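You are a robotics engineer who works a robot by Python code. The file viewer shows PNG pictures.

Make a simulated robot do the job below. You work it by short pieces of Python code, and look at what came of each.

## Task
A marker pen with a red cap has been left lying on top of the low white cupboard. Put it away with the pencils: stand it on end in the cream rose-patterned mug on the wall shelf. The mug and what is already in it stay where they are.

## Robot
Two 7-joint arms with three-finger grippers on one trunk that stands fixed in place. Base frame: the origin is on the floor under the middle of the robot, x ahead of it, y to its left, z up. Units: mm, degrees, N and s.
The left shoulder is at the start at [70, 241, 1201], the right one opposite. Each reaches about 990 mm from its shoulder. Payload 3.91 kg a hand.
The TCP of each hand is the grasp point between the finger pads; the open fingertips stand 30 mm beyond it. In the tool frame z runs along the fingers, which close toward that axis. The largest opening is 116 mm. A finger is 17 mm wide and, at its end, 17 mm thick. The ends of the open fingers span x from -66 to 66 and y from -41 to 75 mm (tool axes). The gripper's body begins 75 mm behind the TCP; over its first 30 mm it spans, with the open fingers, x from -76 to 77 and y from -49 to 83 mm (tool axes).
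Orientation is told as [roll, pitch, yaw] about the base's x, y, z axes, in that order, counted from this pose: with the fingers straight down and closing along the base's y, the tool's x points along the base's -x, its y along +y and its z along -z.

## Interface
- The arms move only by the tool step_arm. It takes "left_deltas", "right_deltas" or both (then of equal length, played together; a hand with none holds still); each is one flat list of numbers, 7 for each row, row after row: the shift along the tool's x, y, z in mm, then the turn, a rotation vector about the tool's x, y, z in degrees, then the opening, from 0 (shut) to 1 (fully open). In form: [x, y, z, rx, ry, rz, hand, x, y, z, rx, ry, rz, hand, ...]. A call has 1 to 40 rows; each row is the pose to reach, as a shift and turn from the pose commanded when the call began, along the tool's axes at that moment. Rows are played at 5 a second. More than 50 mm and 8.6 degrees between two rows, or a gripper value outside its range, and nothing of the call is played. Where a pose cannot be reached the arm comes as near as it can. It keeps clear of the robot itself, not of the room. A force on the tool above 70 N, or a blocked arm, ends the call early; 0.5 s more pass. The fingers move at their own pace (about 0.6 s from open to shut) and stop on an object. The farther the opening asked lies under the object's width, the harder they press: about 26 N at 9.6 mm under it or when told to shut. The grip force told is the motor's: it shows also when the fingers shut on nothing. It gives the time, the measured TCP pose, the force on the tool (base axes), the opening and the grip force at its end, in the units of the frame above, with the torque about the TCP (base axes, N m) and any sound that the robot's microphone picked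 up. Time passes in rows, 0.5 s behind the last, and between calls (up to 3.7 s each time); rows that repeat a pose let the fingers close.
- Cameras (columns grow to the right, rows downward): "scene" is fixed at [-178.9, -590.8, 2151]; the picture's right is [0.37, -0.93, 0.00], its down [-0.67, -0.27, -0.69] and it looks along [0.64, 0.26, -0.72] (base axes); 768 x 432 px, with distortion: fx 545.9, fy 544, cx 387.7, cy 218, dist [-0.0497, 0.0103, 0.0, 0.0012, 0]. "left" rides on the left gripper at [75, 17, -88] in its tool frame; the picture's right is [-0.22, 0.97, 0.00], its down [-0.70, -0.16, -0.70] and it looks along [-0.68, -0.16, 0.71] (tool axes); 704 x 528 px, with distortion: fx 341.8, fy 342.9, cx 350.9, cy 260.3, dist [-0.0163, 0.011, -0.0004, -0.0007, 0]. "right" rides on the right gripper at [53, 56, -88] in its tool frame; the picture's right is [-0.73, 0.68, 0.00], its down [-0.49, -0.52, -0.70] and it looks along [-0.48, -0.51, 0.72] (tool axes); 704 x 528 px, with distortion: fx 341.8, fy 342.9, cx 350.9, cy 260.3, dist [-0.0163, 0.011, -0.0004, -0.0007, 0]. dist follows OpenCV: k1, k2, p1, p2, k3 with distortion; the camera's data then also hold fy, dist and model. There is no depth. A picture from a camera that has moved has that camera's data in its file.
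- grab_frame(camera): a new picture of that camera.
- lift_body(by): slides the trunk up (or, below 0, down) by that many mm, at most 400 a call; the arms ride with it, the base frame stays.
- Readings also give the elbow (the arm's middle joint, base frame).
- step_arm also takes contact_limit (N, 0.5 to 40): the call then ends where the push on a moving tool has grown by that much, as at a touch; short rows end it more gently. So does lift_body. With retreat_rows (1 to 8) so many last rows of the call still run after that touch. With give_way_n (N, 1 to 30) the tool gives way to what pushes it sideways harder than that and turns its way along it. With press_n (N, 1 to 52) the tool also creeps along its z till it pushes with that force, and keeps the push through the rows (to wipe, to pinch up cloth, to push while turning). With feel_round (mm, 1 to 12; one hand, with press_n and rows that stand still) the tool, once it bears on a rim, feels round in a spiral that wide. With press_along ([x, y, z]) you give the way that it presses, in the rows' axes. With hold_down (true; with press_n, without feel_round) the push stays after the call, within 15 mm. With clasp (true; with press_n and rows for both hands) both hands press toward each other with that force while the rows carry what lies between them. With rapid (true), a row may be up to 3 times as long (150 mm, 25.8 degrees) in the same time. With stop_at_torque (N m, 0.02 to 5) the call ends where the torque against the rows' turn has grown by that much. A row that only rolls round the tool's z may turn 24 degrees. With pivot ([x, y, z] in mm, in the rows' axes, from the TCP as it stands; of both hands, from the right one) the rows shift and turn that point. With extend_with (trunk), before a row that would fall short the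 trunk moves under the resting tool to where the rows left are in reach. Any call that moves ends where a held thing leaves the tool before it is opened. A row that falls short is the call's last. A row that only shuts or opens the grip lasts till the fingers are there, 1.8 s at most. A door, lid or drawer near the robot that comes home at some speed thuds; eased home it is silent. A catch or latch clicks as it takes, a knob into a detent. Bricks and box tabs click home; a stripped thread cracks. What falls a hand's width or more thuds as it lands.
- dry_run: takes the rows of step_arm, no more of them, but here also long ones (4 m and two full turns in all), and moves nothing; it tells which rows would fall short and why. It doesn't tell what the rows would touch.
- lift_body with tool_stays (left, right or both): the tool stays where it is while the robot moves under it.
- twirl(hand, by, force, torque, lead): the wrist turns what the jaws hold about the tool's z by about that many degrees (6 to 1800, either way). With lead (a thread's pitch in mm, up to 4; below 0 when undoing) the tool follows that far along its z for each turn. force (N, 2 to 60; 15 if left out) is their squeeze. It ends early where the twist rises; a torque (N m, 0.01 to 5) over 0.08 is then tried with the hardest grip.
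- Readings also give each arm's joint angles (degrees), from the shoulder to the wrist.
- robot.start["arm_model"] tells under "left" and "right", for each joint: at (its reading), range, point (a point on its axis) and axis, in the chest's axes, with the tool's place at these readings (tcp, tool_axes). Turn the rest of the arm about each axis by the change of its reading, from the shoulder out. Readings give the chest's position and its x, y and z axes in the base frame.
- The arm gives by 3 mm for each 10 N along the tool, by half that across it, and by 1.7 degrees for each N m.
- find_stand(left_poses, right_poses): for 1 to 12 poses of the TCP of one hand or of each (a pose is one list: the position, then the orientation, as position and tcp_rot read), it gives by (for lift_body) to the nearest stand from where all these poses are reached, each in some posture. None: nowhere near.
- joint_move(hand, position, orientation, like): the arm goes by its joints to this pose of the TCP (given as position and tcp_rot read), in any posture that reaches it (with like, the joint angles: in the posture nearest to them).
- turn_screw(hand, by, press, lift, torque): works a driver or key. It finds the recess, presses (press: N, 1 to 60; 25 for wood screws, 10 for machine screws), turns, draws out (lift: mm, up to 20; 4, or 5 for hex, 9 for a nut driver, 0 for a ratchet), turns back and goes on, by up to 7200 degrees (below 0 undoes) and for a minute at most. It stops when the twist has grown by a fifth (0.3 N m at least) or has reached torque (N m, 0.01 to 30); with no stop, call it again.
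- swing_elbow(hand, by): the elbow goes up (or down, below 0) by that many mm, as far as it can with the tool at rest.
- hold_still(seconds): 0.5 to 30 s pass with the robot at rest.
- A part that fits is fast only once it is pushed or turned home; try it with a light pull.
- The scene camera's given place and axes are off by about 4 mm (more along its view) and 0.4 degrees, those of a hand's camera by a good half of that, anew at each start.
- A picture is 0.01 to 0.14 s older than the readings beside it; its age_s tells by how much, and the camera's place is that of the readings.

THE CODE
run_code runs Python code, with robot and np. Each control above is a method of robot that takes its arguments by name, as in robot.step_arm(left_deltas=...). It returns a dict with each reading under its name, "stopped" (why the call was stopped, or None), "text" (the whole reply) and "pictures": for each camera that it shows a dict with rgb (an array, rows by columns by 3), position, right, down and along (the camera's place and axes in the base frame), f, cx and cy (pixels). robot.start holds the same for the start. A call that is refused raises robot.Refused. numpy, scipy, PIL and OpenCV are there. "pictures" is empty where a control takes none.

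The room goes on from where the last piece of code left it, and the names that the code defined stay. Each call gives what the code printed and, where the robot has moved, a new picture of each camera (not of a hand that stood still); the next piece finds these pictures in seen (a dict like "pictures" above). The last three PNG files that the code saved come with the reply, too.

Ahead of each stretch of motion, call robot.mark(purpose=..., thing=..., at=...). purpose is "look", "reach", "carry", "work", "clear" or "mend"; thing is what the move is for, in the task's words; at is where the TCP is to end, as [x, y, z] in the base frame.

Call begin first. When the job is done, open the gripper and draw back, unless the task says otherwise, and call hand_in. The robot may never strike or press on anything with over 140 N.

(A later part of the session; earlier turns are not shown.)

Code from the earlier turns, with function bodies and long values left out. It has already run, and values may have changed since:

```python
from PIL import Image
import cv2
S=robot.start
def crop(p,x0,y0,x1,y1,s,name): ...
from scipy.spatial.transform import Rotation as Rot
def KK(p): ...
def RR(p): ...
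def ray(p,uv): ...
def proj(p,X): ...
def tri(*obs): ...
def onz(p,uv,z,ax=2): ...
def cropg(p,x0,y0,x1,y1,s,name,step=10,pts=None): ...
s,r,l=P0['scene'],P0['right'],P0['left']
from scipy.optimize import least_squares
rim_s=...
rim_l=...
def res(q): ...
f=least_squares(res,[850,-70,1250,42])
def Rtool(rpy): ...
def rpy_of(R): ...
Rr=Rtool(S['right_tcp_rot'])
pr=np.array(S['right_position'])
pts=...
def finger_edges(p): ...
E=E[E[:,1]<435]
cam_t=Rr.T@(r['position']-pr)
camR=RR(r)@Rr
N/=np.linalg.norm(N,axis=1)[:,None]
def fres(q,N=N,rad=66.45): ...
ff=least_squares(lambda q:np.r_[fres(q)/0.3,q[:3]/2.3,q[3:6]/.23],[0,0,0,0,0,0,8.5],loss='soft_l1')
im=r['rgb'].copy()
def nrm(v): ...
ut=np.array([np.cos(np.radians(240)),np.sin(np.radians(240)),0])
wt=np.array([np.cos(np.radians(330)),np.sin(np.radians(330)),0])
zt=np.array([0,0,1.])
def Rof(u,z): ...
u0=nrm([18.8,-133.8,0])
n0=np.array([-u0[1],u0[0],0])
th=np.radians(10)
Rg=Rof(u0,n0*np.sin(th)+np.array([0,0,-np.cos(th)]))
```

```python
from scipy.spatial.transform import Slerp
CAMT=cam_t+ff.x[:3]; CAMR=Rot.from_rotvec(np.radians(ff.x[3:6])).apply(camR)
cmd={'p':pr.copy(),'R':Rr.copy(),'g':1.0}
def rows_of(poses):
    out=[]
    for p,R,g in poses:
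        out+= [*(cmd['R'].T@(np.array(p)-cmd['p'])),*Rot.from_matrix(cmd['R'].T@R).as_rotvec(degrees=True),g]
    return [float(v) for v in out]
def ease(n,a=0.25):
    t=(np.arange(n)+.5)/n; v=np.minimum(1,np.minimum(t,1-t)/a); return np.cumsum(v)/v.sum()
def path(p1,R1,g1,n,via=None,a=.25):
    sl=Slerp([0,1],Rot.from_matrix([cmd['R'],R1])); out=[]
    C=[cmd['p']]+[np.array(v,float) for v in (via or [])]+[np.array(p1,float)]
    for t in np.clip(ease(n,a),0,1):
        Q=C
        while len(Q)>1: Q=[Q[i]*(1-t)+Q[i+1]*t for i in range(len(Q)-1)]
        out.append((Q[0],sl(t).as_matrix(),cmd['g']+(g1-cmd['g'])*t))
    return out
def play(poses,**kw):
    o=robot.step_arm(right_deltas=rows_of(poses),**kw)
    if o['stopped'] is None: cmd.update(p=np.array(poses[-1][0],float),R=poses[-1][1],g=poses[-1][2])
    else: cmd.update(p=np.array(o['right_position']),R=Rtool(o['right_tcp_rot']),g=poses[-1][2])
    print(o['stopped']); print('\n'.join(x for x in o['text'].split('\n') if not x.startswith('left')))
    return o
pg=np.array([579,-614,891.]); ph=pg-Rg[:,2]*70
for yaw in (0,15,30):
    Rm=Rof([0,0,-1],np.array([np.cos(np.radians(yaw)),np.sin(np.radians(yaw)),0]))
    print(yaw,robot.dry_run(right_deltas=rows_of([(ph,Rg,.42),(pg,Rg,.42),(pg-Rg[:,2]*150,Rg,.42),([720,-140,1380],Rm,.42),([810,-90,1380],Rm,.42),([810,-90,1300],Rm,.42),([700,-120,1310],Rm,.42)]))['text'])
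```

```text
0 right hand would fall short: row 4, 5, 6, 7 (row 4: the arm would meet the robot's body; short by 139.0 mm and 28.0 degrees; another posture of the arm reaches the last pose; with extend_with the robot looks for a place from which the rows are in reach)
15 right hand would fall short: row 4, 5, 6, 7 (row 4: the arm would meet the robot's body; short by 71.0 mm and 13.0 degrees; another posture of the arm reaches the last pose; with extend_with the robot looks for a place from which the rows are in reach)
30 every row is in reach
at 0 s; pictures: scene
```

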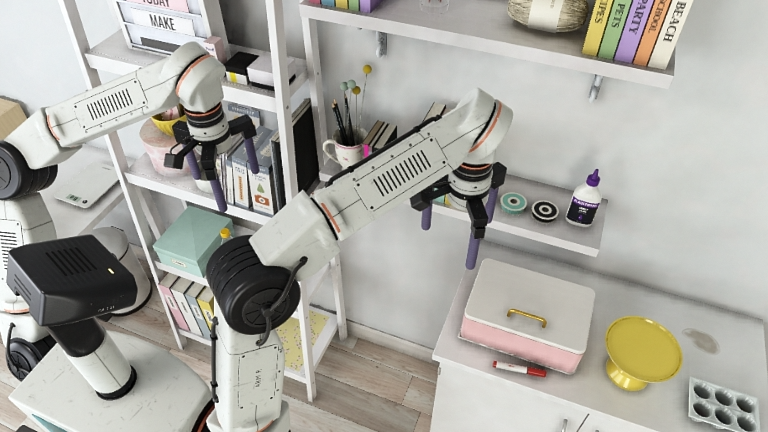

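```python
def T(p,R,v): return p+R@np.array(v,float)
def pol(r_,a,z): return [r_*np.cos(np.radians(a)),r_*np.sin(np.radians(a)),z]
for a in (90,210,330): print(a,proj(s,T(pr,Rr,pol(66.45,a,21.5))))
for z in (-55,-60,-75,-85,-95,-105,-115): print(z,proj(s,[T(pr,Rr,pol(rr,330,z)) for rr in (77,83)]).round(1).tolist())
print('cam',proj(s,T(pr,Rr,CAMT)))
ut=np.array([-1.,0,0]); wt=np.cross(zt,ut)
Rg=Rof(u0,n0*np.sin(th)+np.array([0,0,-np.cos(th)])); print(rpy_of(Rg),Rg.round(2))
pg=np.array([568,-614,891.]); ph=pg-Rg[:,2]*70
for yaw in (20,25,30,35):
    Rm=Rof([0,0,-1],np.array([np.cos(np.radians(yaw)),np.sin(np.radians(yaw)),0]))
    print(yaw,robot.dry_run(right_deltas=rows_of([(ph,Rg,.42),(pg,Rg,.42),(pg-Rg[:,2]*150,Rg,.42),([740,-160,1380],Rm,.42),([812,-90,1380],Rm,.42),([812,-90,1300],Rm,.42),([720,-140,1310],Rm,.42)]))['text'])
```

```text
90 [[428.74247295 223.22230045]]
210 [[490.23450782 216.82027564]]
330 [[473.19508223 261.91082757]]
-55 [[480.3, 236.7], [481.3, 239.5]]
-60 [[480.7, 234.6], [481.7, 237.4]]
-75 [[481.9, 228.2], [482.9, 231.0]]
-85 [[482.7, 223.8], [483.7, 226.6]]
-95 [[483.6, 219.4], [484.6, 222.2]]
-105 [[484.4, 214.9], [485.4, 217.7]]
-115 [[485.2, 210.3], [486.3, 213.1]]
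cam [[429.17831597 200.97006382]]
[ 1.00000000e+01 -1.27222187e-14 -8.20018324e+01] [[-0.14  0.98  0.17]
 [ 0.99  0.14  0.02]
 [ 0.    0.17 -0.98]]
20 right hand would fall short: row 6, 7 (row 6: the arm would meet the robot's body; short by 60.0 mm and 0.0 degrees; another posture of the arm reaches the last pose; with extend_with the robot looks for a place from which the rows are in reach)
25 every row is in reach
30 every row is in reach
35 every row is in reach
at 0 s; pictures: scene
```

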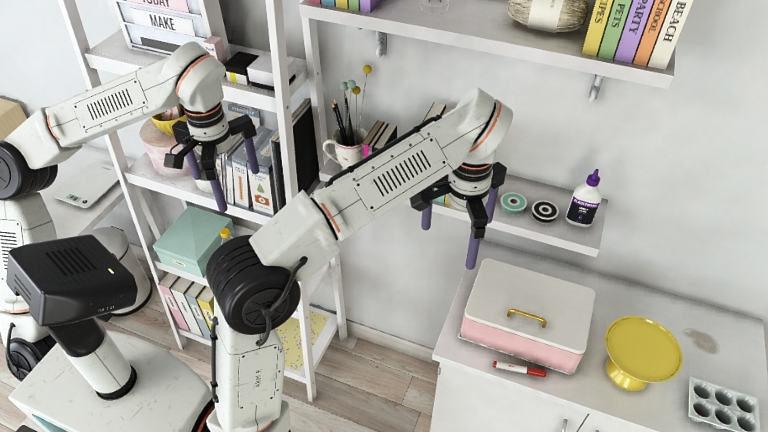

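```python
th=np.radians(8)
Rg=Rof(u0,n0*np.sin(th)+np.array([0,0,-np.cos(th)]))
pg=np.array([568,-616,889.]); ph=pg-Rg[:,2]*60
robot.mark(purpose='reach',thing='marker pen with a red cap',at=pg.tolist())
o1=play(path(ph,Rg,.42,16))
P1=o1['pictures']; print(P1.keys(),cmd['p'],rpy_of(cmd['R']))
```

```text
None
time_s: 4.7
right_position: [558.9, -613.6, 950.3]
right_tcp_rot: [8.1, -0.1, -81.8]
right_ft_force: [0.6, 0.6, 0.4]
right_torque: [-0.04, -0.05, -0.04]
right_grip_width: 48.4
right_grasp_force: 0.1
right_joint angles: [123.5, 7.8, -50.0, 88.9, 73.5, -61.8, 22.9]
right_elbow: [383.4, -315.9, 1385.2]
right joints allow a turn about the tool's z of: [150.0, -280.0]
trunk travel left (down, up): [-738.0, 102.0]
chest position: [4.5, -1.2, 1200.2]
chest axes: [[1.0, 0.0, -0.0037], [0.0, 1.0, 0.0013], [0.0037, -0.0013, 1.0]]
dict_keys([]) [ 559.73084216 -617.16188466  948.41608412] [  8.           0.         -82.00183243]
at 5 s; pictures: scene, right
```

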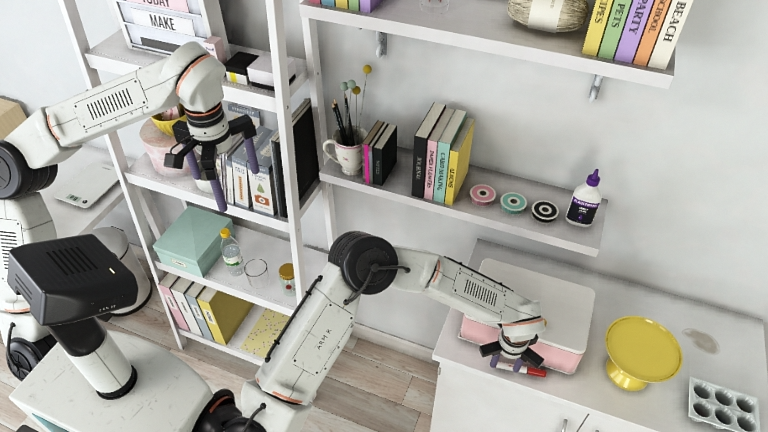

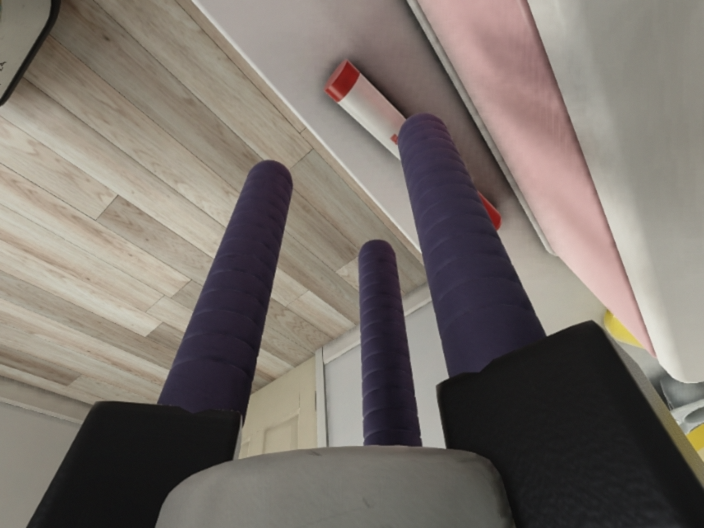

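```python
P1=dict(seen); r1=P1['right']; s1=P1['scene']
p1=np.array(o1['right_position']);R1=Rtool(o1['right_tcp_rot'])
print(R1.T@(r1['position']-p1),RR(r1)@R1, r1['position'])
g=robot.grab_frame(camera='right'); print(g['text']); print(g['pictures']['right']['position'])
cropg(r1,300,40,520,250,5,'a.png',20)
cropg(s1,305,85,425,195,8,'b.png',10)
```

```text
[ 52.78662413  55.6758563  -88.22766765] [[-0.73198208  0.68126481  0.00178628]
 [-0.48810546 -0.52267608 -0.69906889]
 [-0.47529895 -0.5126075   0.71503717]] [ 593.6 -555.1 1045.4]
taken
[ 593.6 -555.1 1045.4]
at 5 s; pictures: a.png, b.png
```

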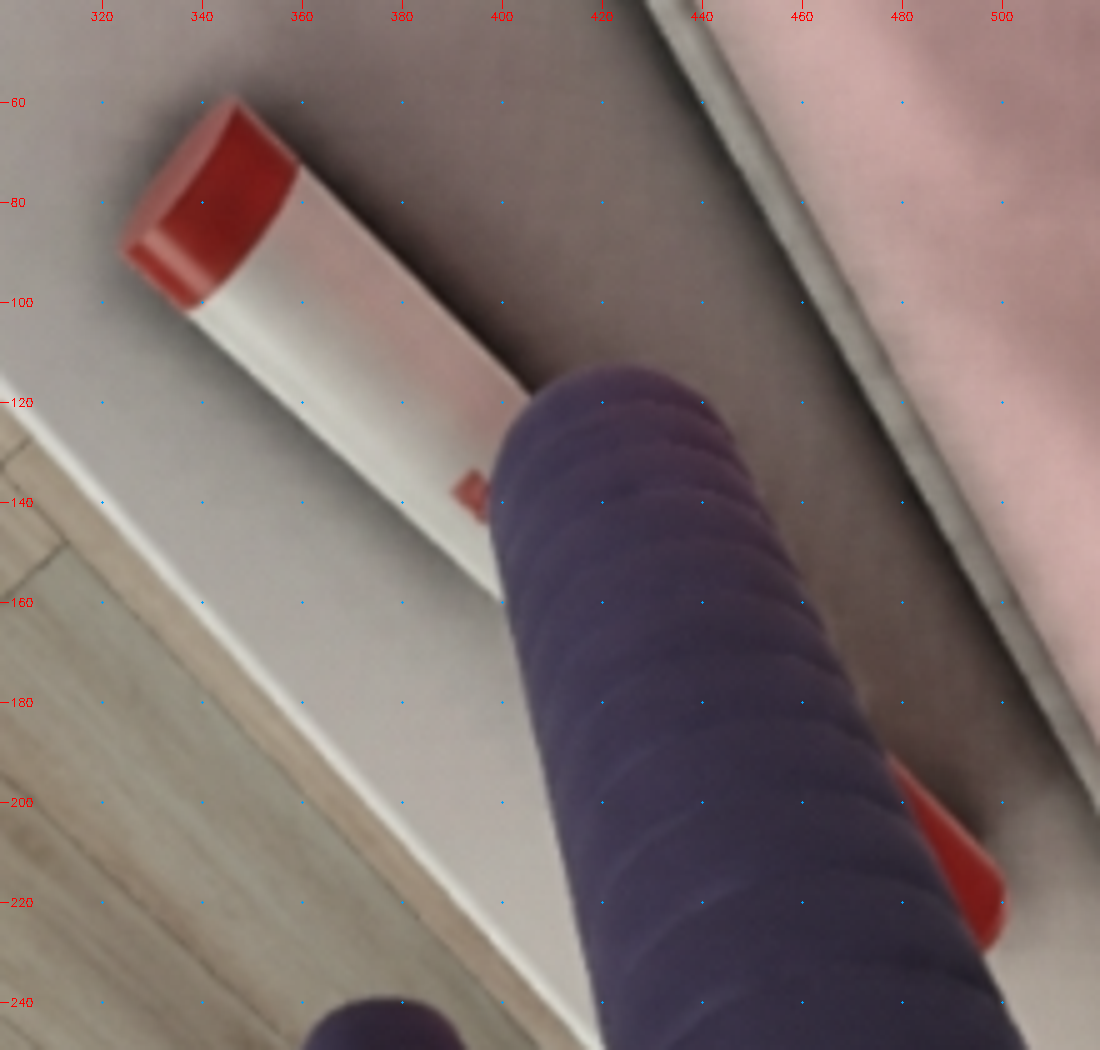

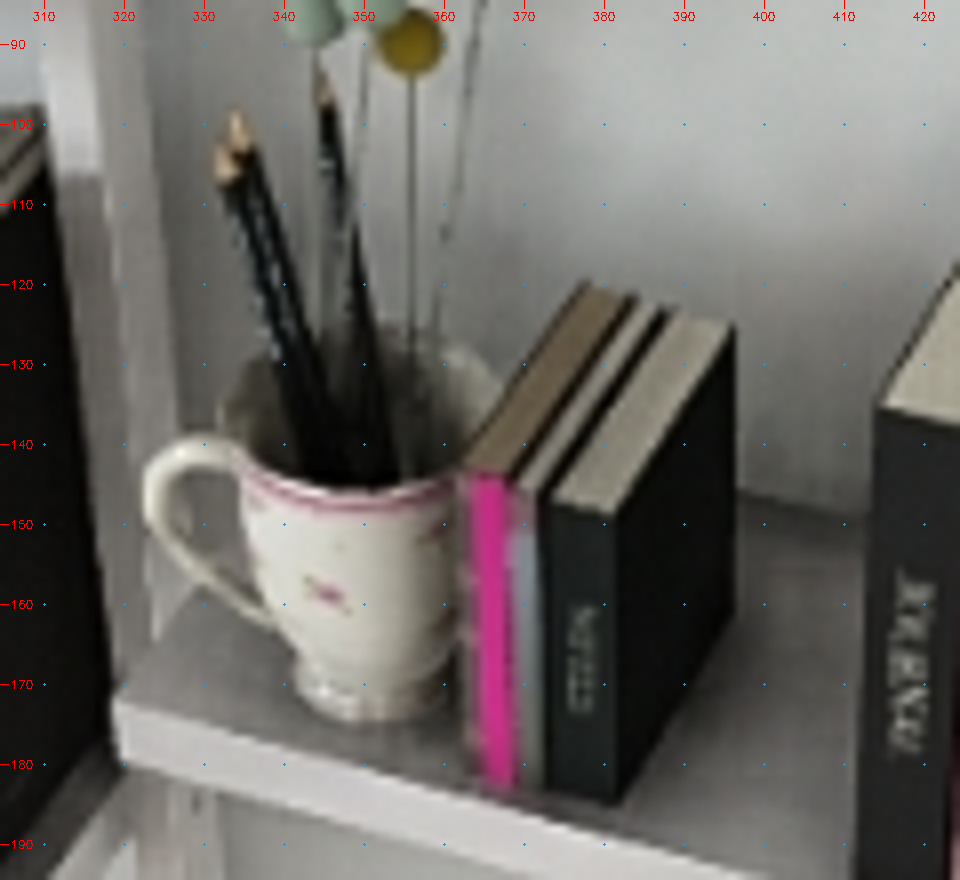

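```python
NOMT={'right':np.array([53,56.2,-88.2]),'left':np.array([75,17.2,-88.2])}
def nomR(t):
    e=nrm([t[0],t[1],0]); a=np.radians(44.35); return np.array([[-e[1],e[0],0],-e*np.cos(a)-zt*np.sin(a),-e*np.sin(a)+zt*np.cos(a)])
NOMR={'right':nomR([0.6807,0.7325]),'left':nomR([.9746,.2239])}
def fit_cam(hand,pics):
    Ns=[]
    for p,w in pics:
        E=finger_edges(p); E=E[E[:,1]<(435 if w>100 else 330)]
        N=cv2.undistortPoints(E[:,None],KK(p),p['dist'])[:,0]; N=np.c_[N,np.ones(len(N))]; N/=np.linalg.norm(N,axis=1)[:,None]; Ns.append((N,w/2+8.5))
    global cam_t,camR
    cam_t=NOMT[hand];camR=NOMR[hand]
    f=least_squares(lambda q:np.r_[np.concatenate([fres(q,N,rad) for N,rad in Ns])/0.3,q[:3]/2.3,q[3:6]/.23],[0,0,0,0,0,0,8.5],loss='soft_l1')
    print(hand,f.x.round(2),[np.percentile(np.abs(fres(f.x,N,rad)),[50,90]).round(2) for N,rad in Ns])
    return cam_t+f.x[:3],Rot.from_rotvec(np.radians(f.x[3:6])).apply(camR)
CAL={'right':fit_cam('right',[(r,115.9),(r1,48.5)]),'left':fit_cam('left',[(l,115.8)])}
def orth(M): U,_,V=np.linalg.svd(M); return U@V
def toolpose(p,hand='right'):
    R=orth(RR(p).T@NOMR[hand]); return p['position']-R@NOMT[hand],R
def fix(p,hand):
    t,R=toolpose(p,hand); q=dict(p); q['position']=t+R@CAL[hand][0]; A=CAL[hand][1]@R.T
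    q['right'],q['down'],q['along']=A; return q
rc,r1c,lc=fix(r,'right'),fix(r1,'right'),fix(l,'left')
for p,h in((r,'right'),(r1,'right'),(l,'left')):
    t,R=toolpose(p,h);print(t.round(1),rpy_of(R).round(2))
print('tail',tri((r1c,(335,74.2)),(rc,(349,94.7))))
print('plug joint',tri((r1c,(348.3,87.3)),(rc,(346.2,99.6))))
print('logo',tri((r1c,(392,136)),(rc,(337.3,114.2))))
cropg(s,180,160,240,220,12,'a.png',10)
cropg(s,410,205,500,275,10,'b.png',10)
```

```text
right [ 0.17 -2.25 -0.23 -0.06 -0.44  0.2   8.38] [array([0.05, 0.14]), array([0.1 , 0.17])]
left [ 4.33 -1.1  -2.98  0.2   0.32  0.05  8.43] [array([0.07, 0.86])]
[ 477.2 -472.5 1448.4] [ 0.03  0.02 -0.04]
[ 558.3 -613.8  950.2] [ 8.030e+00 -3.000e-02 -8.175e+01]
[ 435.2   -5.9 1448.2] [ 0.08 -0.13 -0.  ]
tail (array([ 579.3, -586.6,  863.3]), [0.8, 0.8])
plug joint (array([ 580.6, -595. ,  867.3]), [0.0, 0.0])
logo (array([ 583.7, -623.7,  877.7]), [0.1, 0.1])
at 5 s; pictures: a.png, b.png
```

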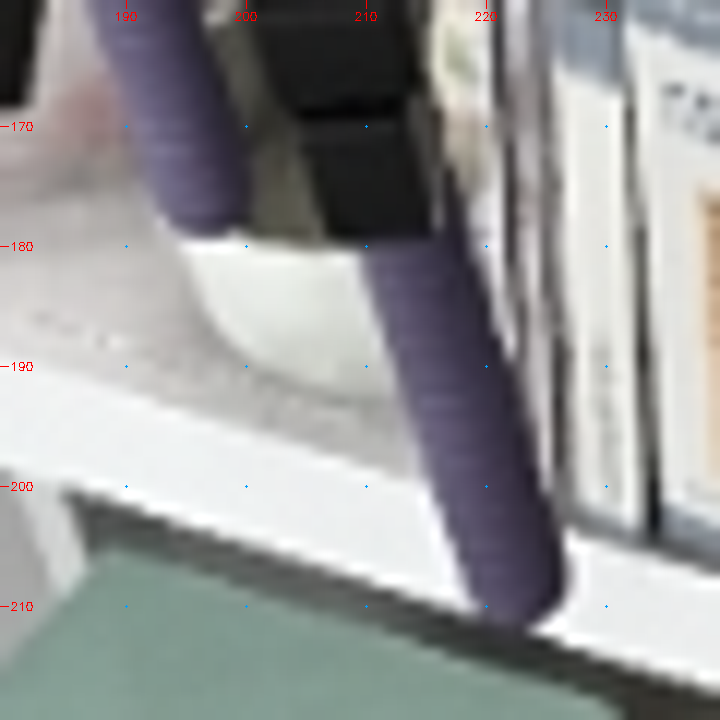

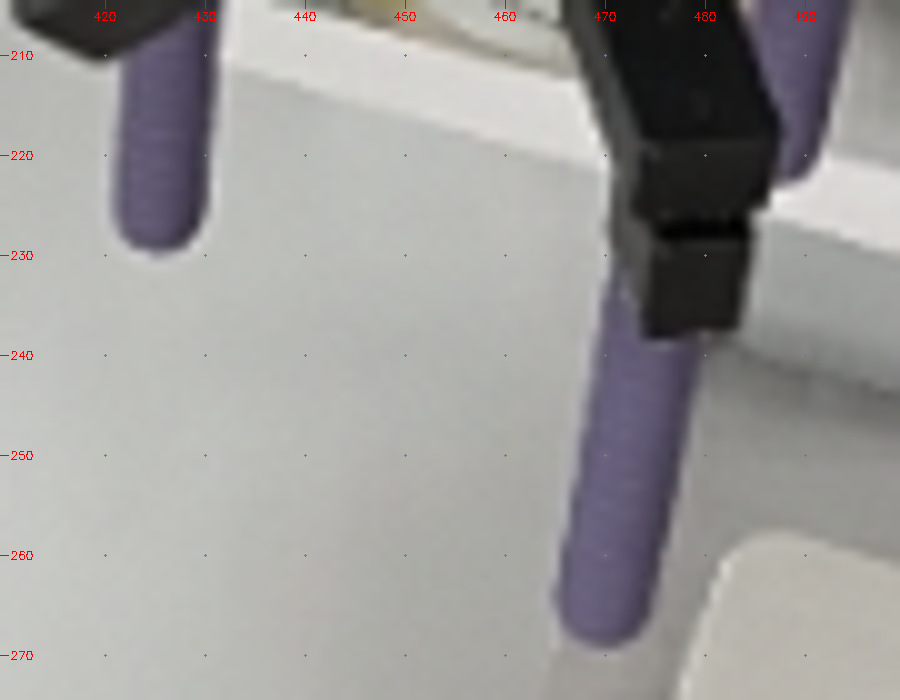

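```python
tr0,Rr0=toolpose(r); tl0,Rl0=toolpose(l,'left')
known=[(T(tr0,Rr0,pol(66.45,90,21.5)),(425.3,225.1)),(T(tr0,Rr0,pol(66.45,330,21.5)),(469.7,264.5)),(T(tr0,Rr0,pol(66.45,210,21.5)),(487.3,218.6)),
       (T(tl0,Rl0,pol(66.45,90,21.5)),(196.4,175.4)),(T(tl0,Rl0,pol(66.45,330,21.5)),(222.3,207.8))]
shared={'tail':{'s':(492.6,363.6),'r':(349,94.7),'r1':(335,74.2)},
'plug':{'s':(496,364.2),'r':(346.2,99.6),'r1':(348.3,87.3)},
'joint':{'s':(526.8,369.8),'r':(324.3,133.5)},
'capend':{'s':(545.3,373.3),'r':(312.8,151.3)},
'cupc':{'s':(432.3,354),'r':(400.5,7)},
'boxc':{'s':(458,337),'r':(408,66.5)},
'h1':{'s':(508,315.5),'r':(383.5,151.5)},'h2':{'s':(543.3,326.3),'r':(349.5,184)},
'yel':{'s':(356,89.7),'l':(393,436.5)},'grn':{'s':(343.7,85.8),'l':(408.2,442.5)},
'pa':{'s':(332,101),'l':(417.8,412.3)},'pb':{'s':(333.5,97.5),'l':(418,418.8)},'pc':{'s':(344.3,92.5),'l':(407,431)},
'rose':{'s':(345.5,158.8),'l':(361,326.3)},
'bookF':{'s':(362.8,143.5),'l':(335,366)},'bookB':{'s':(377.7,119.5),'l':(350,396.5)},
'shelfc':{'s':(318.5,172),'l':(407.5,285)}}
cropg(s1,460,160,620,265,6,'a.png',10)
cropg(r,410,200,610,410,5,'b.png',10)
cropg(l,30,300,290,460,4,'c.png',10)
```

```text
at 5 s; pictures: a.png, b.png, c.png
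```

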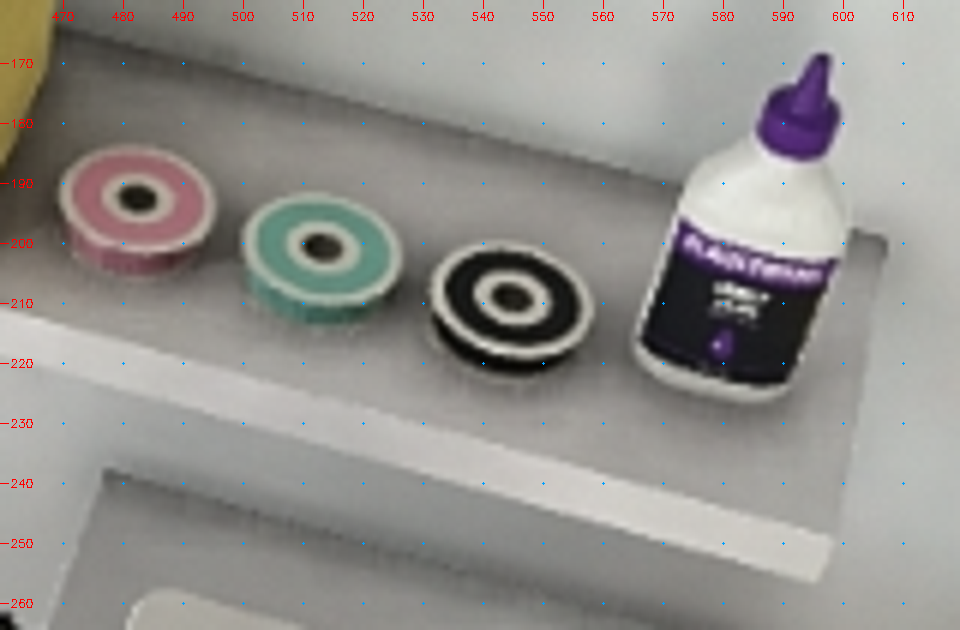

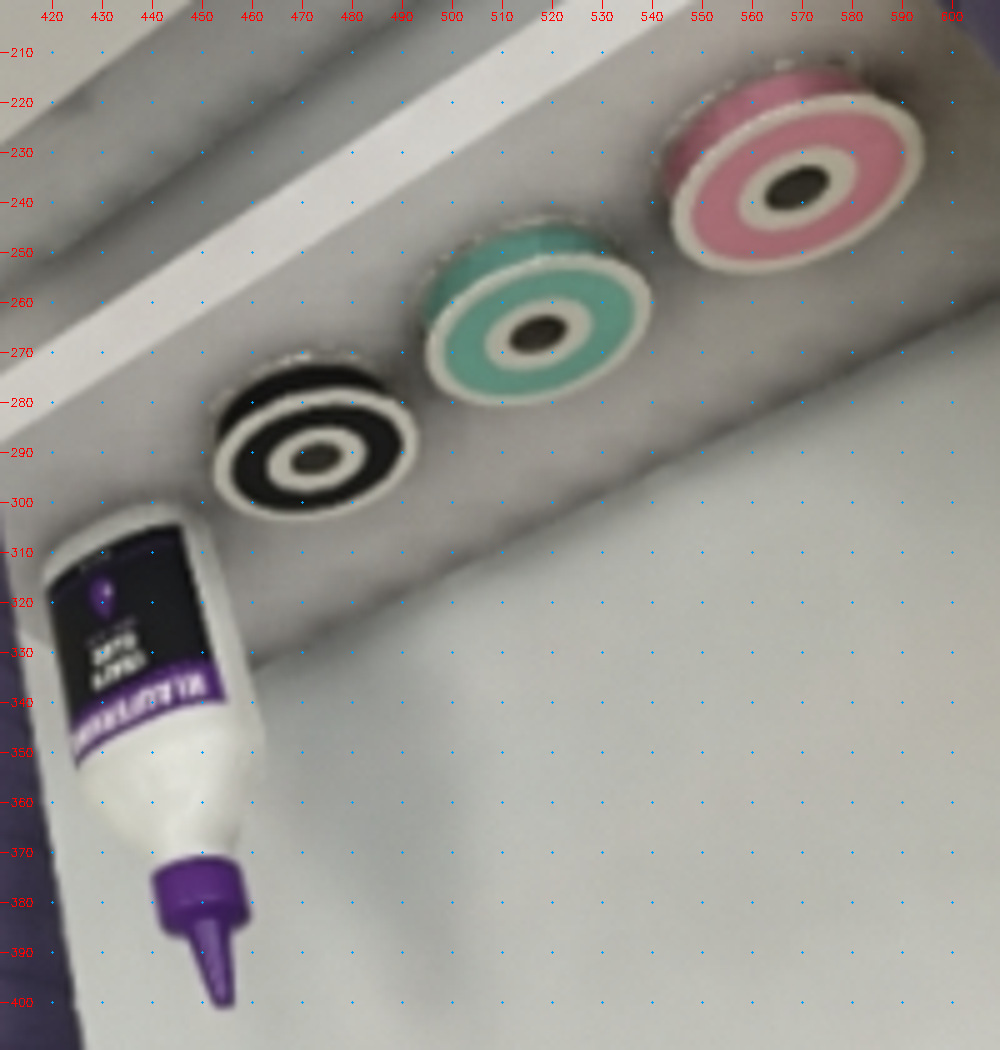

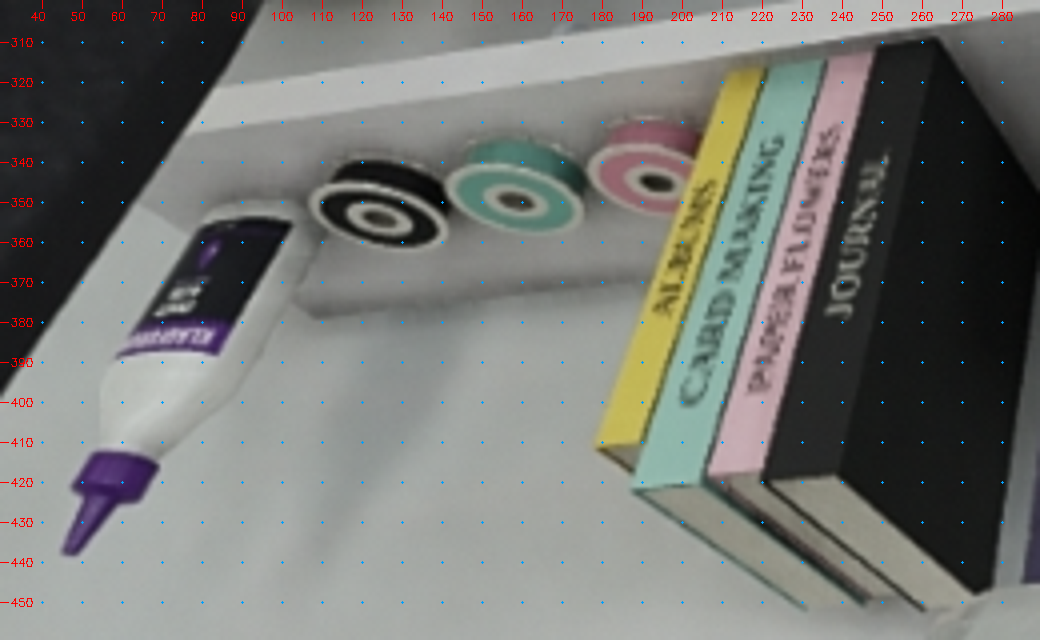

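```python
shared.update({'reelP':{'s':(482.5,192.6),'r':(569,237.1),'l':(193.7,345.1)},
'reelT':{'s':(513.3,200.6),'r':(517.1,266.4),'l':(158.2,349.6)},
'reelK':{'s':(544.9,209),'r':(472.8,291.2),'l':(124.2,354)},
'glue':{'s':(596.5,169.3),'r':(454.4,400.3),'l':(46.8,437.6)}})
cams={'s':s,'r':rc,'r1':r1c,'l':lc}; sig={'s':(5,.4),'r':(.7,.12),'r1':(.7,.12),'l':(.8,.15)}
def pert(p,q):
    o=dict(p);o['position']=p['position']+q[:3];o['right'],o['down'],o['along']=Rot.from_rotvec(np.radians(q[3:])).apply(RR(p));return o
def bundle():
    ks=list(cams);ns=list(shared)
    X0=np.array([tri(*[(cams[k],uv) for k,uv in shared[n].items()])[0] for n in ns])
    def f(v):
        C={k:pert(cams[k],v[6*i:6*i+6]) for i,k in enumerate(ks)};X=v[6*len(ks):].reshape(-1,3);o=[]
        for i,k in enumerate(ks): o+=[*(v[6*i:6*i+3]/sig[k][0]),*(v[6*i+3:6*i+6]/sig[k][1])]
        for P,uv in known: o+=list((proj(C['s'],P)[0]-uv)/.5)
        for n,x in zip(ns,X):
            for k,uv in shared[n].items(): o+=list((proj(C[k],x)[0]-uv)/(.25 if n.startswith('reel') else .6))
        z={n:x[2] for n,x in zip(ns,X)}
        o+=[(z['plug']-z[n])/.7 for n in('tail','joint','capend')]+[(z['reelP']-z[n])/.5 for n in('reelT','reelK')]
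        return np.array(o)
    F=least_squares(f,np.r_[np.zeros(6*len(ks)),X0.ravel()],loss='soft_l1');v=F.x
    for i,k in enumerate(ks): print(k,v[6*i:6*i+6].round(2))
    print('rms',np.sqrt((F.fun**2).mean()),np.abs(F.fun).max())
    return {k:pert(cams[k],v[6*i:6*i+6]) for i,k in enumerate(ks)},dict(zip(ns,v[6*len(ks):].reshape(-1,3)))
C,X=bundle()
for n in X: print(n,X[n].round(1))
def res(q):
    o=[]
    for p,pts in((C['s'],rim_s),(C['l'],rim_l)):
        for uv in pts:
            o_,d=ray(p,uv);Y=o_+d*(q[2]-o_[2])/d[2]; o.append(np.hypot(Y[0]-q[0],Y[1]-q[1])-q[3])
    return o
f=least_squares(res,[850,-70,1250,42]);print(f.x,np.round(f.fun,1))
print('lid',tri((C['s'],(465.5,313.5)),(C['r'],(417,94))),tri((C['s'],(583.5,349.5)),(C['r'],(302.5,206))))
# barrel silhouette in the close picture
for zc in (864,866,868):
    sil=[(360,72.5),(380,92.6),(405,118),(337.5,102),(370,132.5),(399,159)]
    def g(q):
        a=np.array([q[0],-600,zc]);u=nrm([np.sin(q[1]),-np.cos(q[1]),0]);o=[]
        for uv in sil:
            o_,d=ray(C['r1'],uv);o.append(abs((o_-a)@nrm(np.cross(u,d)))-q[2])
        return o
    F=least_squares(g,[580,.14,9]);print(zc,F.x[0].round(1),np.degrees(F.x[1]).round(1),F.x[2].round(2),onz(C['r1'],(335,74.2),zc))
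print('lid edge',[onz(C['r1'],uv,962) for uv in((528,0),(600,200),(655,352))])
print('box base',[onz(C['r1'],uv,859) for uv in((428,40),(519,202))])
```

```text
s [ 8.34  0.28  0.43 -0.1   0.06 -0.12]
r [ 0.01 -0.09  0.09 -0.03 -0.02 -0.  ]
r1 [-0.03  0.14 -0.01  0.01  0.   -0.  ]
l [ 0.21 -0.05 -0.03 -0.08 -0.07  0.21]
rms 0.33323365104815456 1.6681713058817749
tail [ 579.3 -586.7  865.8]
plug [ 580.5 -595.2  865.9]
joint [ 592.9 -674.1  866. ]
capend [ 599.9 -720.3  866. ]
cupc [ 551.2 -431.3  858.4]
boxc [ 626.1 -479.9  859. ]
h1 [ 665.4 -589.4  969.4]
h2 [ 666.3 -679.8  968.9]
yel [ 947.8  -54.6 1341.9]
grn [ 927.7  -29.6 1359.1]
pa [ 896.3   -8.1 1327.2]
pb [ 903.6   -9.3 1334. ]
pc [ 926.6  -29.8 1342.2]
rose [ 814.6  -78.3 1214.6]
bookF [ 828.5 -123.9 1271.8]
bookB [ 930.4 -123.  1276.4]
shelfc [ 809.9    6.  1144.8]
reelP [ 879.4 -439.6 1162.6]
reelT [ 879.4 -521.7 1162.6]
reelK [ 879.3 -603.3 1162.6]
glue [ 889.4 -689.2 1318.5]
[ 854.69291367  -74.02519414 1261.35860056   44.57149726] [ 0.1  0.2 -0.6 -0.7  0.1  0.5  0.6 -0.6 -1.1 -0.6 -0.5  0.3  0.1 -0.3
  0.2  0.  -0.7  0.3  2.   0.4  0.5  0.4 -0.1 -0.5]
lid (array([ 635.5, -486.5,  963.9]), [0.5, 0.5]) (array([ 632.9, -783.1,  969.9]), [3.3, 3.3])
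864 581.0 8.5 8.54 [ 579.2 -587.1  864. ]
866 581.2 8.5 8.44 [ 579.3 -586.7  866. ]
868 581.4 8.5 8.35 [ 579.4 -586.4  868. ]
lid edge [array([ 624.8, -585.2,  962. ]), array([ 624.7, -647.1,  962. ]), array([ 624.7, -756.4,  962. ])]
box base [array([ 622. , -605.6,  859. ]), array([ 622.1, -722.7,  859. ])]
at 5 s; pictures: none, as the robot has not moved
```

```python
cmd.update(p=np.array([558.5,-613.7,950.2]),R=Rtool([8.05,-.05,-81.77]))
a=np.radians(8.6);u0=np.array([np.sin(a),-np.cos(a),0]);n0=np.array([-u0[1],u0[0],0])
Rg=Rof(u0,n0*np.sin(th)+np.array([0,0,-np.cos(th)]))
gp=X['tail']+u0*29
pg=gp-Rg@np.array([0,6.3,24.]);print(pg)
robot.mark(purpose='reach',thing='marker pen with a red cap',at=pg.tolist())
ps=path(pg,Rg,.365,6,via=[pg-Rg[:,2]*35])
ps=[(p,R,.365) for p,R,g in ps]
o2=play(ps,contact_limit=4)
```

```text
[ 574.12394046 -616.82603466  888.67217173]
None
time_s: 7.7
right_position: [572.0, -618.1, 888.0]
right_tcp_rot: [8.0, 0.0, -81.8]
right_ft_force: [-0.2, 0.1, 0.4]
right_torque: [-0.02, 0.03, -0.03]
right_grip_width: 42.4
right_grasp_force: 0.1
right_joint angles: [116.6, 10.9, -46.3, 83.9, 75.1, -58.0, 21.7]
right_elbow: [399.6, -333.7, 1340.3]
right joints allow a turn about the tool's z of: [150.0, -270.0]
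trunk travel left (down, up): [-738.0, 102.0]
chest position: [4.7, -1.4, 1200.2]
chest axes: [[1.0, 0.0, -0.0039], [0.0, 1.0, 0.0015], [0.0039, -0.0015, 1.0]]
at 8 s; pictures: scene, right
```

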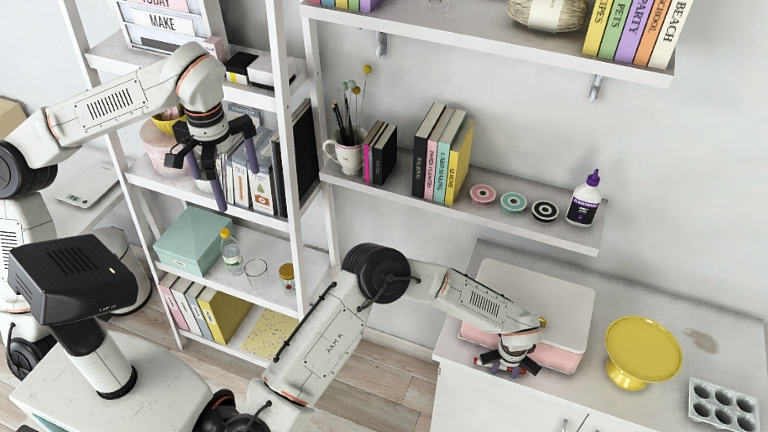

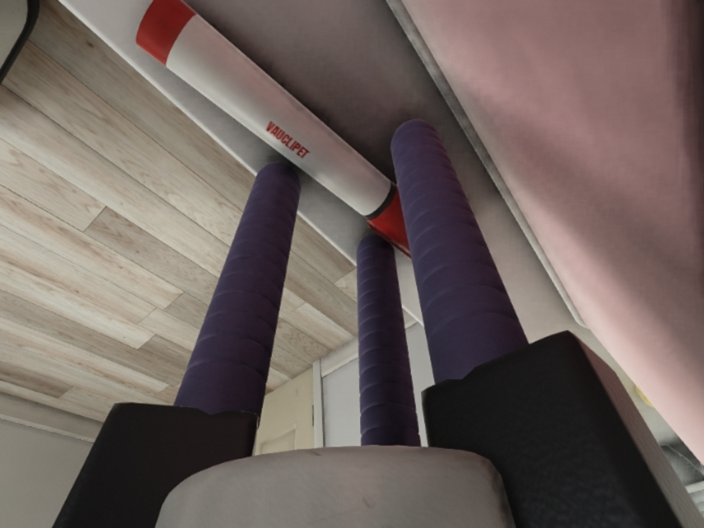

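```python
P2=dict(seen)
r2=robot.grab_frame(camera='right')['pictures']['right']; s2=robot.grab_frame(camera='scene')['pictures']['scene']
print(np.abs(r2['rgb'].astype(int)-P2['right']['rgb']).mean())
t2,R2=toolpose(r2);print(t2,rpy_of(R2))
cropg(r2,120,0,440,280,4,'a.png',20)
cropg(s2,420,310,600,400,6,'b.png',10)
```

```text
11.13779305842516
[ 574.74468343 -619.08719007  887.71715258] [ 7.96817384e+00 -6.07132070e-02 -8.17436498e+01]
at 8 s; pictures: a.png, b.png
```

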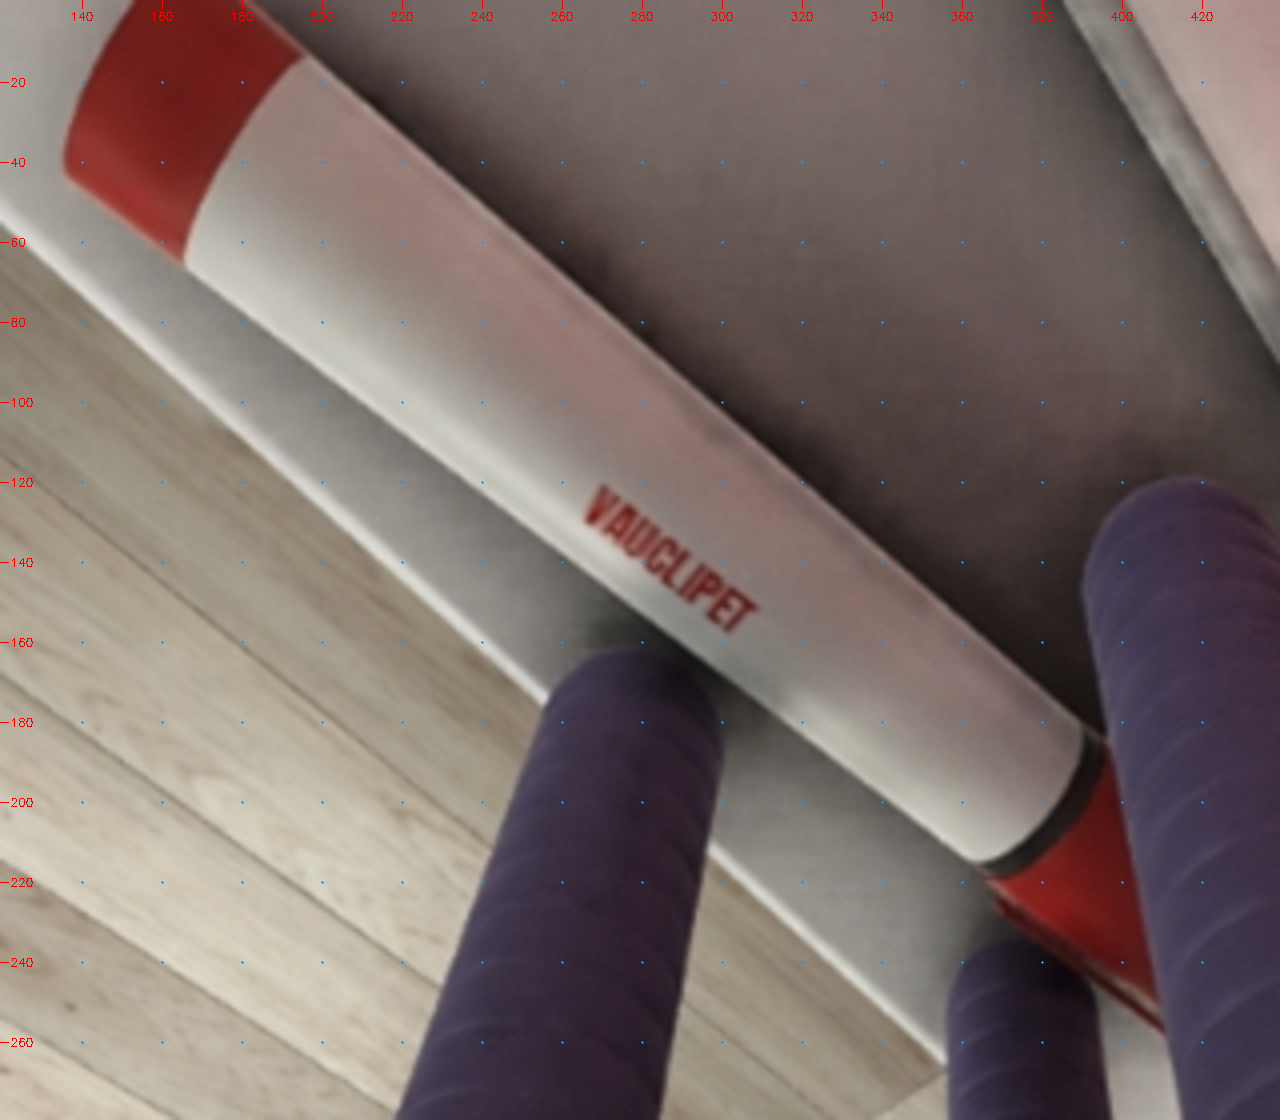

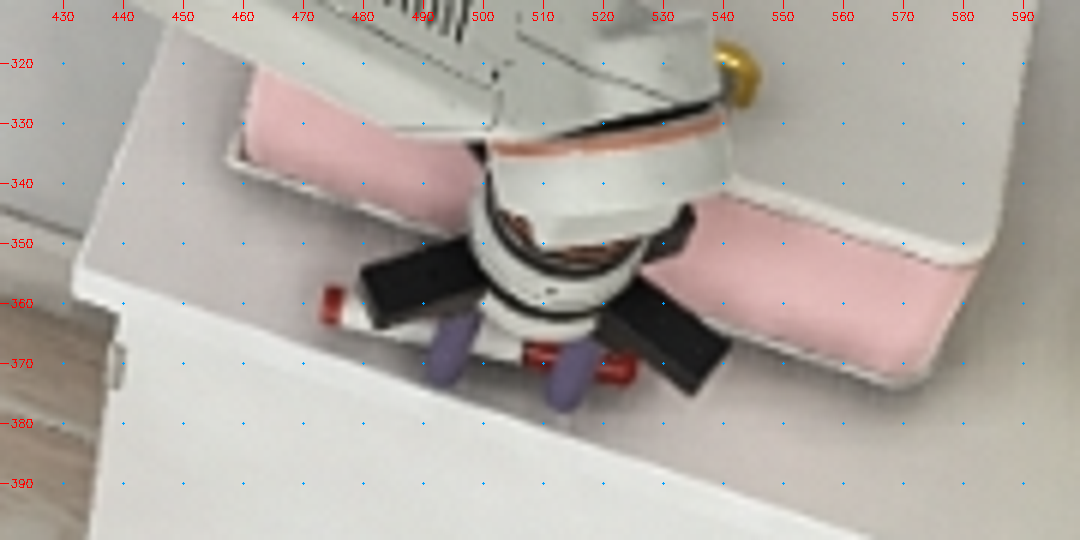

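```python
r2c=fix(r2,'right')
print(P2['right']['position'],r2['position'])
print('plug',tri((r2c,(180.8,39.5)),(C['s'],(476.7,360.7))),'joint',tri((r2c,(376.5,197)),(C['s'],(507,367.5))))
sil=[(196,13),(260,67),(320,118),(389,179),(166,66),(230,114),(300,167),(363,215)]
def g(q):
    a=np.array([q[0],-600,q[2]]);u=nrm([np.sin(q[1]),-np.cos(q[1]),q[3]]);o=[]
    for uv in sil:
        o_,d=ray(r2c,uv);o.append(abs((o_-a)@nrm(np.cross(u,d)))-8.5)
    return o
F=least_squares(g,[580,.14,866,0]);print(F.x.round(3),np.degrees(F.x[1]),F.fun.round(2))
A=np.array([F.x[0],-600,F.x[2]]);U=nrm([np.sin(F.x[1]),-np.cos(F.x[1]),F.x[3]])
def online(p,uv,A,U):
    o_,d=ray(p,uv); t=np.linalg.lstsq(np.c_[U,-d],o_-A,rcond=None)[0]; return A+U*t[0]
pl=online(r2c,(180.8,39.5),A,U); jt=online(r2c,(376.5,197),A,U)
print(pl,jt,np.linalg.norm(pl-jt)); print('in tool',R2.T@(pl-t2),R2.T@(jt-t2))
print('scene',onz(C['s'],(473.3,360),866),onz(C['s'],(525.5,371.3),866))
print('edge',[onz(r2c,uv,857) for uv in((122,53),(255,172),(355,263))])
print('box base',[onz(r2c,uv,858) for uv in((385,0),(438,90))])
```

```text
[ 610.1 -560.3  982.8] [ 610.1 -560.3  982.8]
plug (array([ 572.2, -546.1,  863.9]), [0.3, 0.3]) joint (array([ 583.3, -624.8,  862.6]), [0.6, 0.6])
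[5.80290e+02 1.57000e-01 8.64608e+02 3.60000e-02] 8.996387308316871 [-0.16  0.08  0.24 -0.16  0.05 -0.05 -0.04  0.04]
[ 571.78785614 -546.2956895   862.64537774] [ 584.07080086 -623.87881089  865.48113846] 78.60059156315138
in tool [72.48818512  3.98929709 25.79705029] [-6.05764423  5.37558902 23.21172999]
scene [ 569.8 -537.1  866. ] [ 587.8 -671.3  866. ]
edge [array([ 554. , -536.6,  857. ]), array([ 554.1, -588.1,  857. ]), array([ 553.7, -649.7,  857. ])]
box base [array([ 623.5, -577.4,  858. ]), array([ 623.3, -609.3,  858. ])]
at 8 s; pictures: none, as the robot has not moved
```

```python
cmd.update(p=np.array([574.,-618.6,887.9]),R=Rtool([8,-.03,-81.75]))
ex=cmd['R'][:,0]; ny=np.array([ex[1],-ex[0],0])
pg2=cmd['p']+ex*52-ny*1.3+np.array([0,0,-.8]);print(pg2)
robot.mark(purpose='mend',thing='marker pen with a red cap',at=pg2.tolist())
ps=path(pg2,cmd['R'],.365,5,via=[cmd['p']+ex*10-ny*2+[0,0,2.5],pg2-ex*6-ny*.5+[0,0,3.5]])
o3=play(ps,contact_limit=4)
```

```text
[ 565.25183805 -567.32467532  887.07277286]
stopped in row 5 (right hand): the force on the tool changed by as much as was asked; the commanded pose now lies on the row's line, as far along as the tool got
time_s: 10.8
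right_position: [565.1, -567.7, 887.6]
right_tcp_rot: [8.0, 0.0, -81.8]
right_ft_force: [-1.0, 0.2, 1.2]
right_torque: [0.03, 0.06, 0.0]
right_grip_width: 42.4
right_grasp_force: 0.4
right_joint angles: [119.4, 5.1, -44.4, 92.4, 76.9, -54.1, 19.0]
right_elbow: [400.8, -297.4, 1360.7]
right joints allow a turn about the tool's z of: [150.0, -280.0]
trunk travel left (down, up): [-738.0, 102.0]
chest position: [4.4, -1.0, 1200.1]
chest axes: [[1.0, 0.0, -0.0036], [0.0, 1.0, 0.0011], [0.0036, -0.0011, 1.0]]
stopped in row 5 (right hand): the force on the tool changed by as much as was asked; the commanded pose now lies on the row's line, as far along as the tool got
at 11 s; pictures: scene, right
```

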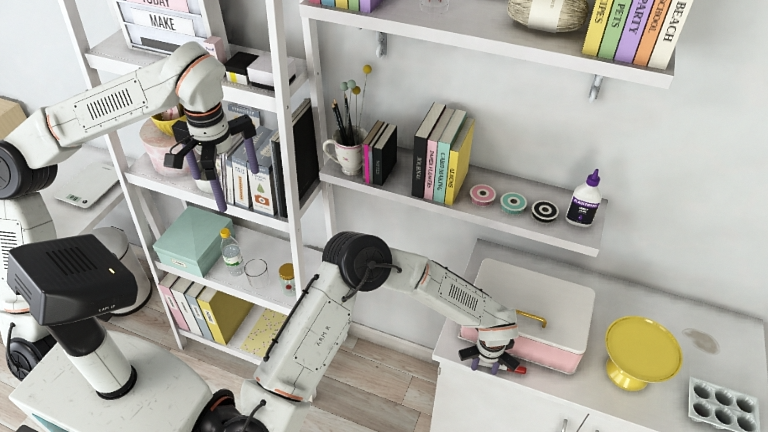

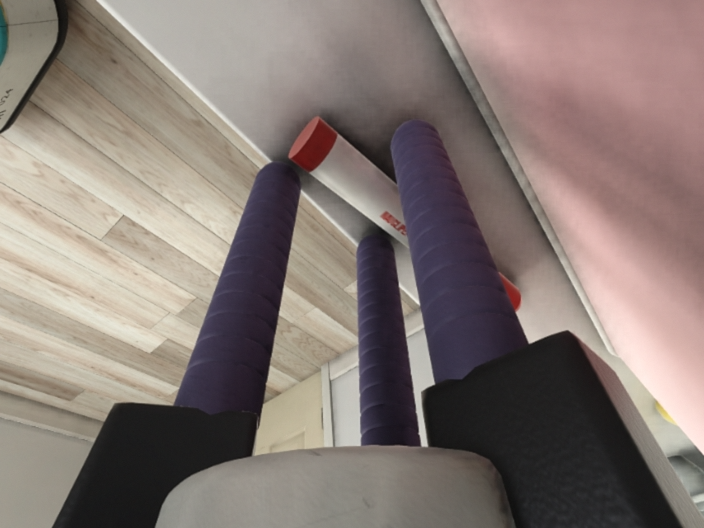

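```python
def toolcam(p):
    q=dict(p);q['position']=CAL['right'][0];q['right'],q['down'],q['along']=CAL['right'][1];return q
r3=seen['right'];tl=onz(toolcam(r3),(303.5,136.5),23.5);print('tail in tool',tl)
if 26<tl[0]<33 and 3<tl[1]<9:
    robot.mark(purpose='reach',thing='marker pen with a red cap',at=cmd['p'].tolist())
    o4=play([(cmd['p'],cmd['R'],.17)])
```

```text
tail in tool [29.5  5.7 23.5]
None
time_s: 11.4
right_position: [565.0, -568.0, 887.2]
right_tcp_rot: [8.1, 0.0, -81.8]
right_ft_force: [0.1, 0.7, 0.8]
right_mean force: [-0.38, -0.19, 0.58]
right_torque: [0.02, -0.02, -0.01]
right_grip_width: 25.6
right_grasp_force: 16.6
right_joint angles: [119.4, 5.2, -44.4, 92.3, 76.8, -54.2, 19.1]
right_elbow: [400.8, -297.4, 1360.7]
right joints allow a turn about the tool's z of: [150.0, -280.0]
trunk travel left (down, up): [-738.0, 102.0]
chest position: [4.7, -1.0, 1200.1]
chest axes: [[1.0, 0.0001, -0.0039], [-0.0001, 1.0, 0.0012], [0.0039, -0.0012, 1.0]]
at 11 s; pictures: scene, right
```

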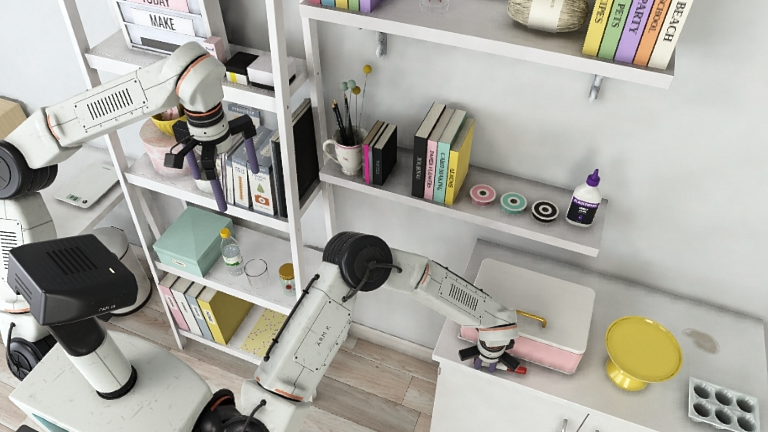

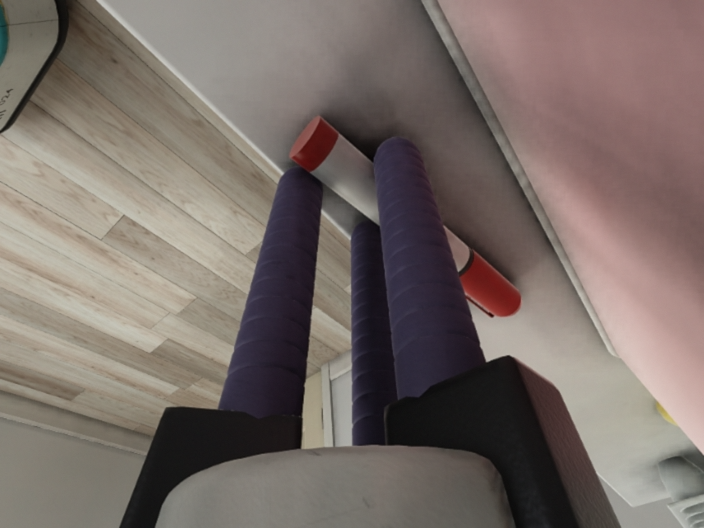

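```python
def line3(pa,a1,a2,pb,b1,b2):
    o,d1=ray(pb,b1);_,d2=ray(pb,b2);n=nrm(np.cross(d1,d2));out=[]
    for uv in(a1,a2):
        o_,d=ray(pa,uv);out.append(o_+d*((o-o_)@n)/(d@n))
    return np.array(out)
L={'wireHiY':line3(C['s'],(366.7,69),(358.5,128),C['l'],(368.2,358),(380.5,440)),
'wireG2':line3(C['s'],(351,83.5),(347.5,120),C['l'],(386,368),(394,440)),
'wireLoY':line3(C['s'],(356,89.7),(356,128),C['l'],(374,372),(393,436.5)),
'wireG1':line3(C['s'],(343.7,85.8),(345,124),C['l'],(395,386),(408.2,442.5)),
'pa':line3(C['s'],(332,101),(344,141),C['l'],(385.5,355),(417.8,412.3)),
'pb':line3(C['s'],(333.5,97.5),(347.3,141),C['l'],(382,356),(418,418.8)),
'pc':line3(C['s'],(344.3,92.5),(352.5,142),C['l'],(372,354),(407,431))}
def atz(Ln,z): return Ln[0]+(Ln[1]-Ln[0])*(z-Ln[0][2])/(Ln[1][2]-Ln[0][2])
for k,v in L.items(): print(k,v[0].round(),atz(v,1261).round(),atz(v,1165).round())
r4=seen['right']
robot.mark(purpose='carry',thing='marker pen with a red cap',at=[812,-100,1295])
o5=play(path(cmd['p']-cmd['R'][:,2]*45,cmd['R'],.17,4))
```

```text
wireHiY [ 978.  -74. 1392.] [ 903.  -79. 1261.] [ 848.  -83. 1165.]
wireG2 [ 928.  -51. 1372.] [ 889.  -51. 1261.] [ 855.  -51. 1165.]
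wireLoY [ 948.  -55. 1342.] [ 902.  -71. 1261.] [ 848.  -91. 1165.]
wireG1 [ 927.  -29. 1360.] [ 896.  -42. 1261.] [ 865.  -54. 1165.]
pa [ 896.   -8. 1327.] [ 874.  -38. 1261.] [ 841.  -83. 1165.]
pb [ 904.   -9. 1334.] [ 880.  -44. 1261.] [ 849.  -89. 1165.]
pc [ 926.  -30. 1340.] [ 888.  -60. 1261.] [ 842.  -97. 1165.]
None
time_s: 12.7
right_position: [561.1, -568.9, 932.9]
right_tcp_rot: [8.0, 0.0, -81.8]
right_ft_force: [0.7, -0.2, 0.1]
right_torque: [0.02, 0.04, 0.0]
right_grip_width: 25.6
right_grasp_force: 17.0
right_joint angles: [124.3, 3.8, -46.5, 94.5, 73.9, -57.1, 21.8]
right_elbow: [383.3, -290.4, 1391.4]
right joints allow a turn about the tool's z of: [150.0, -280.0]
trunk travel left (down, up): [-738.0, 102.0]
chest position: [4.6, -1.0, 1200.1]
chest axes: [[1.0, 0.0, -0.0038], [0.0, 1.0, 0.0012], [0.0038, -0.0012, 1.0]]
at 13 s; pictures: scene, right
```

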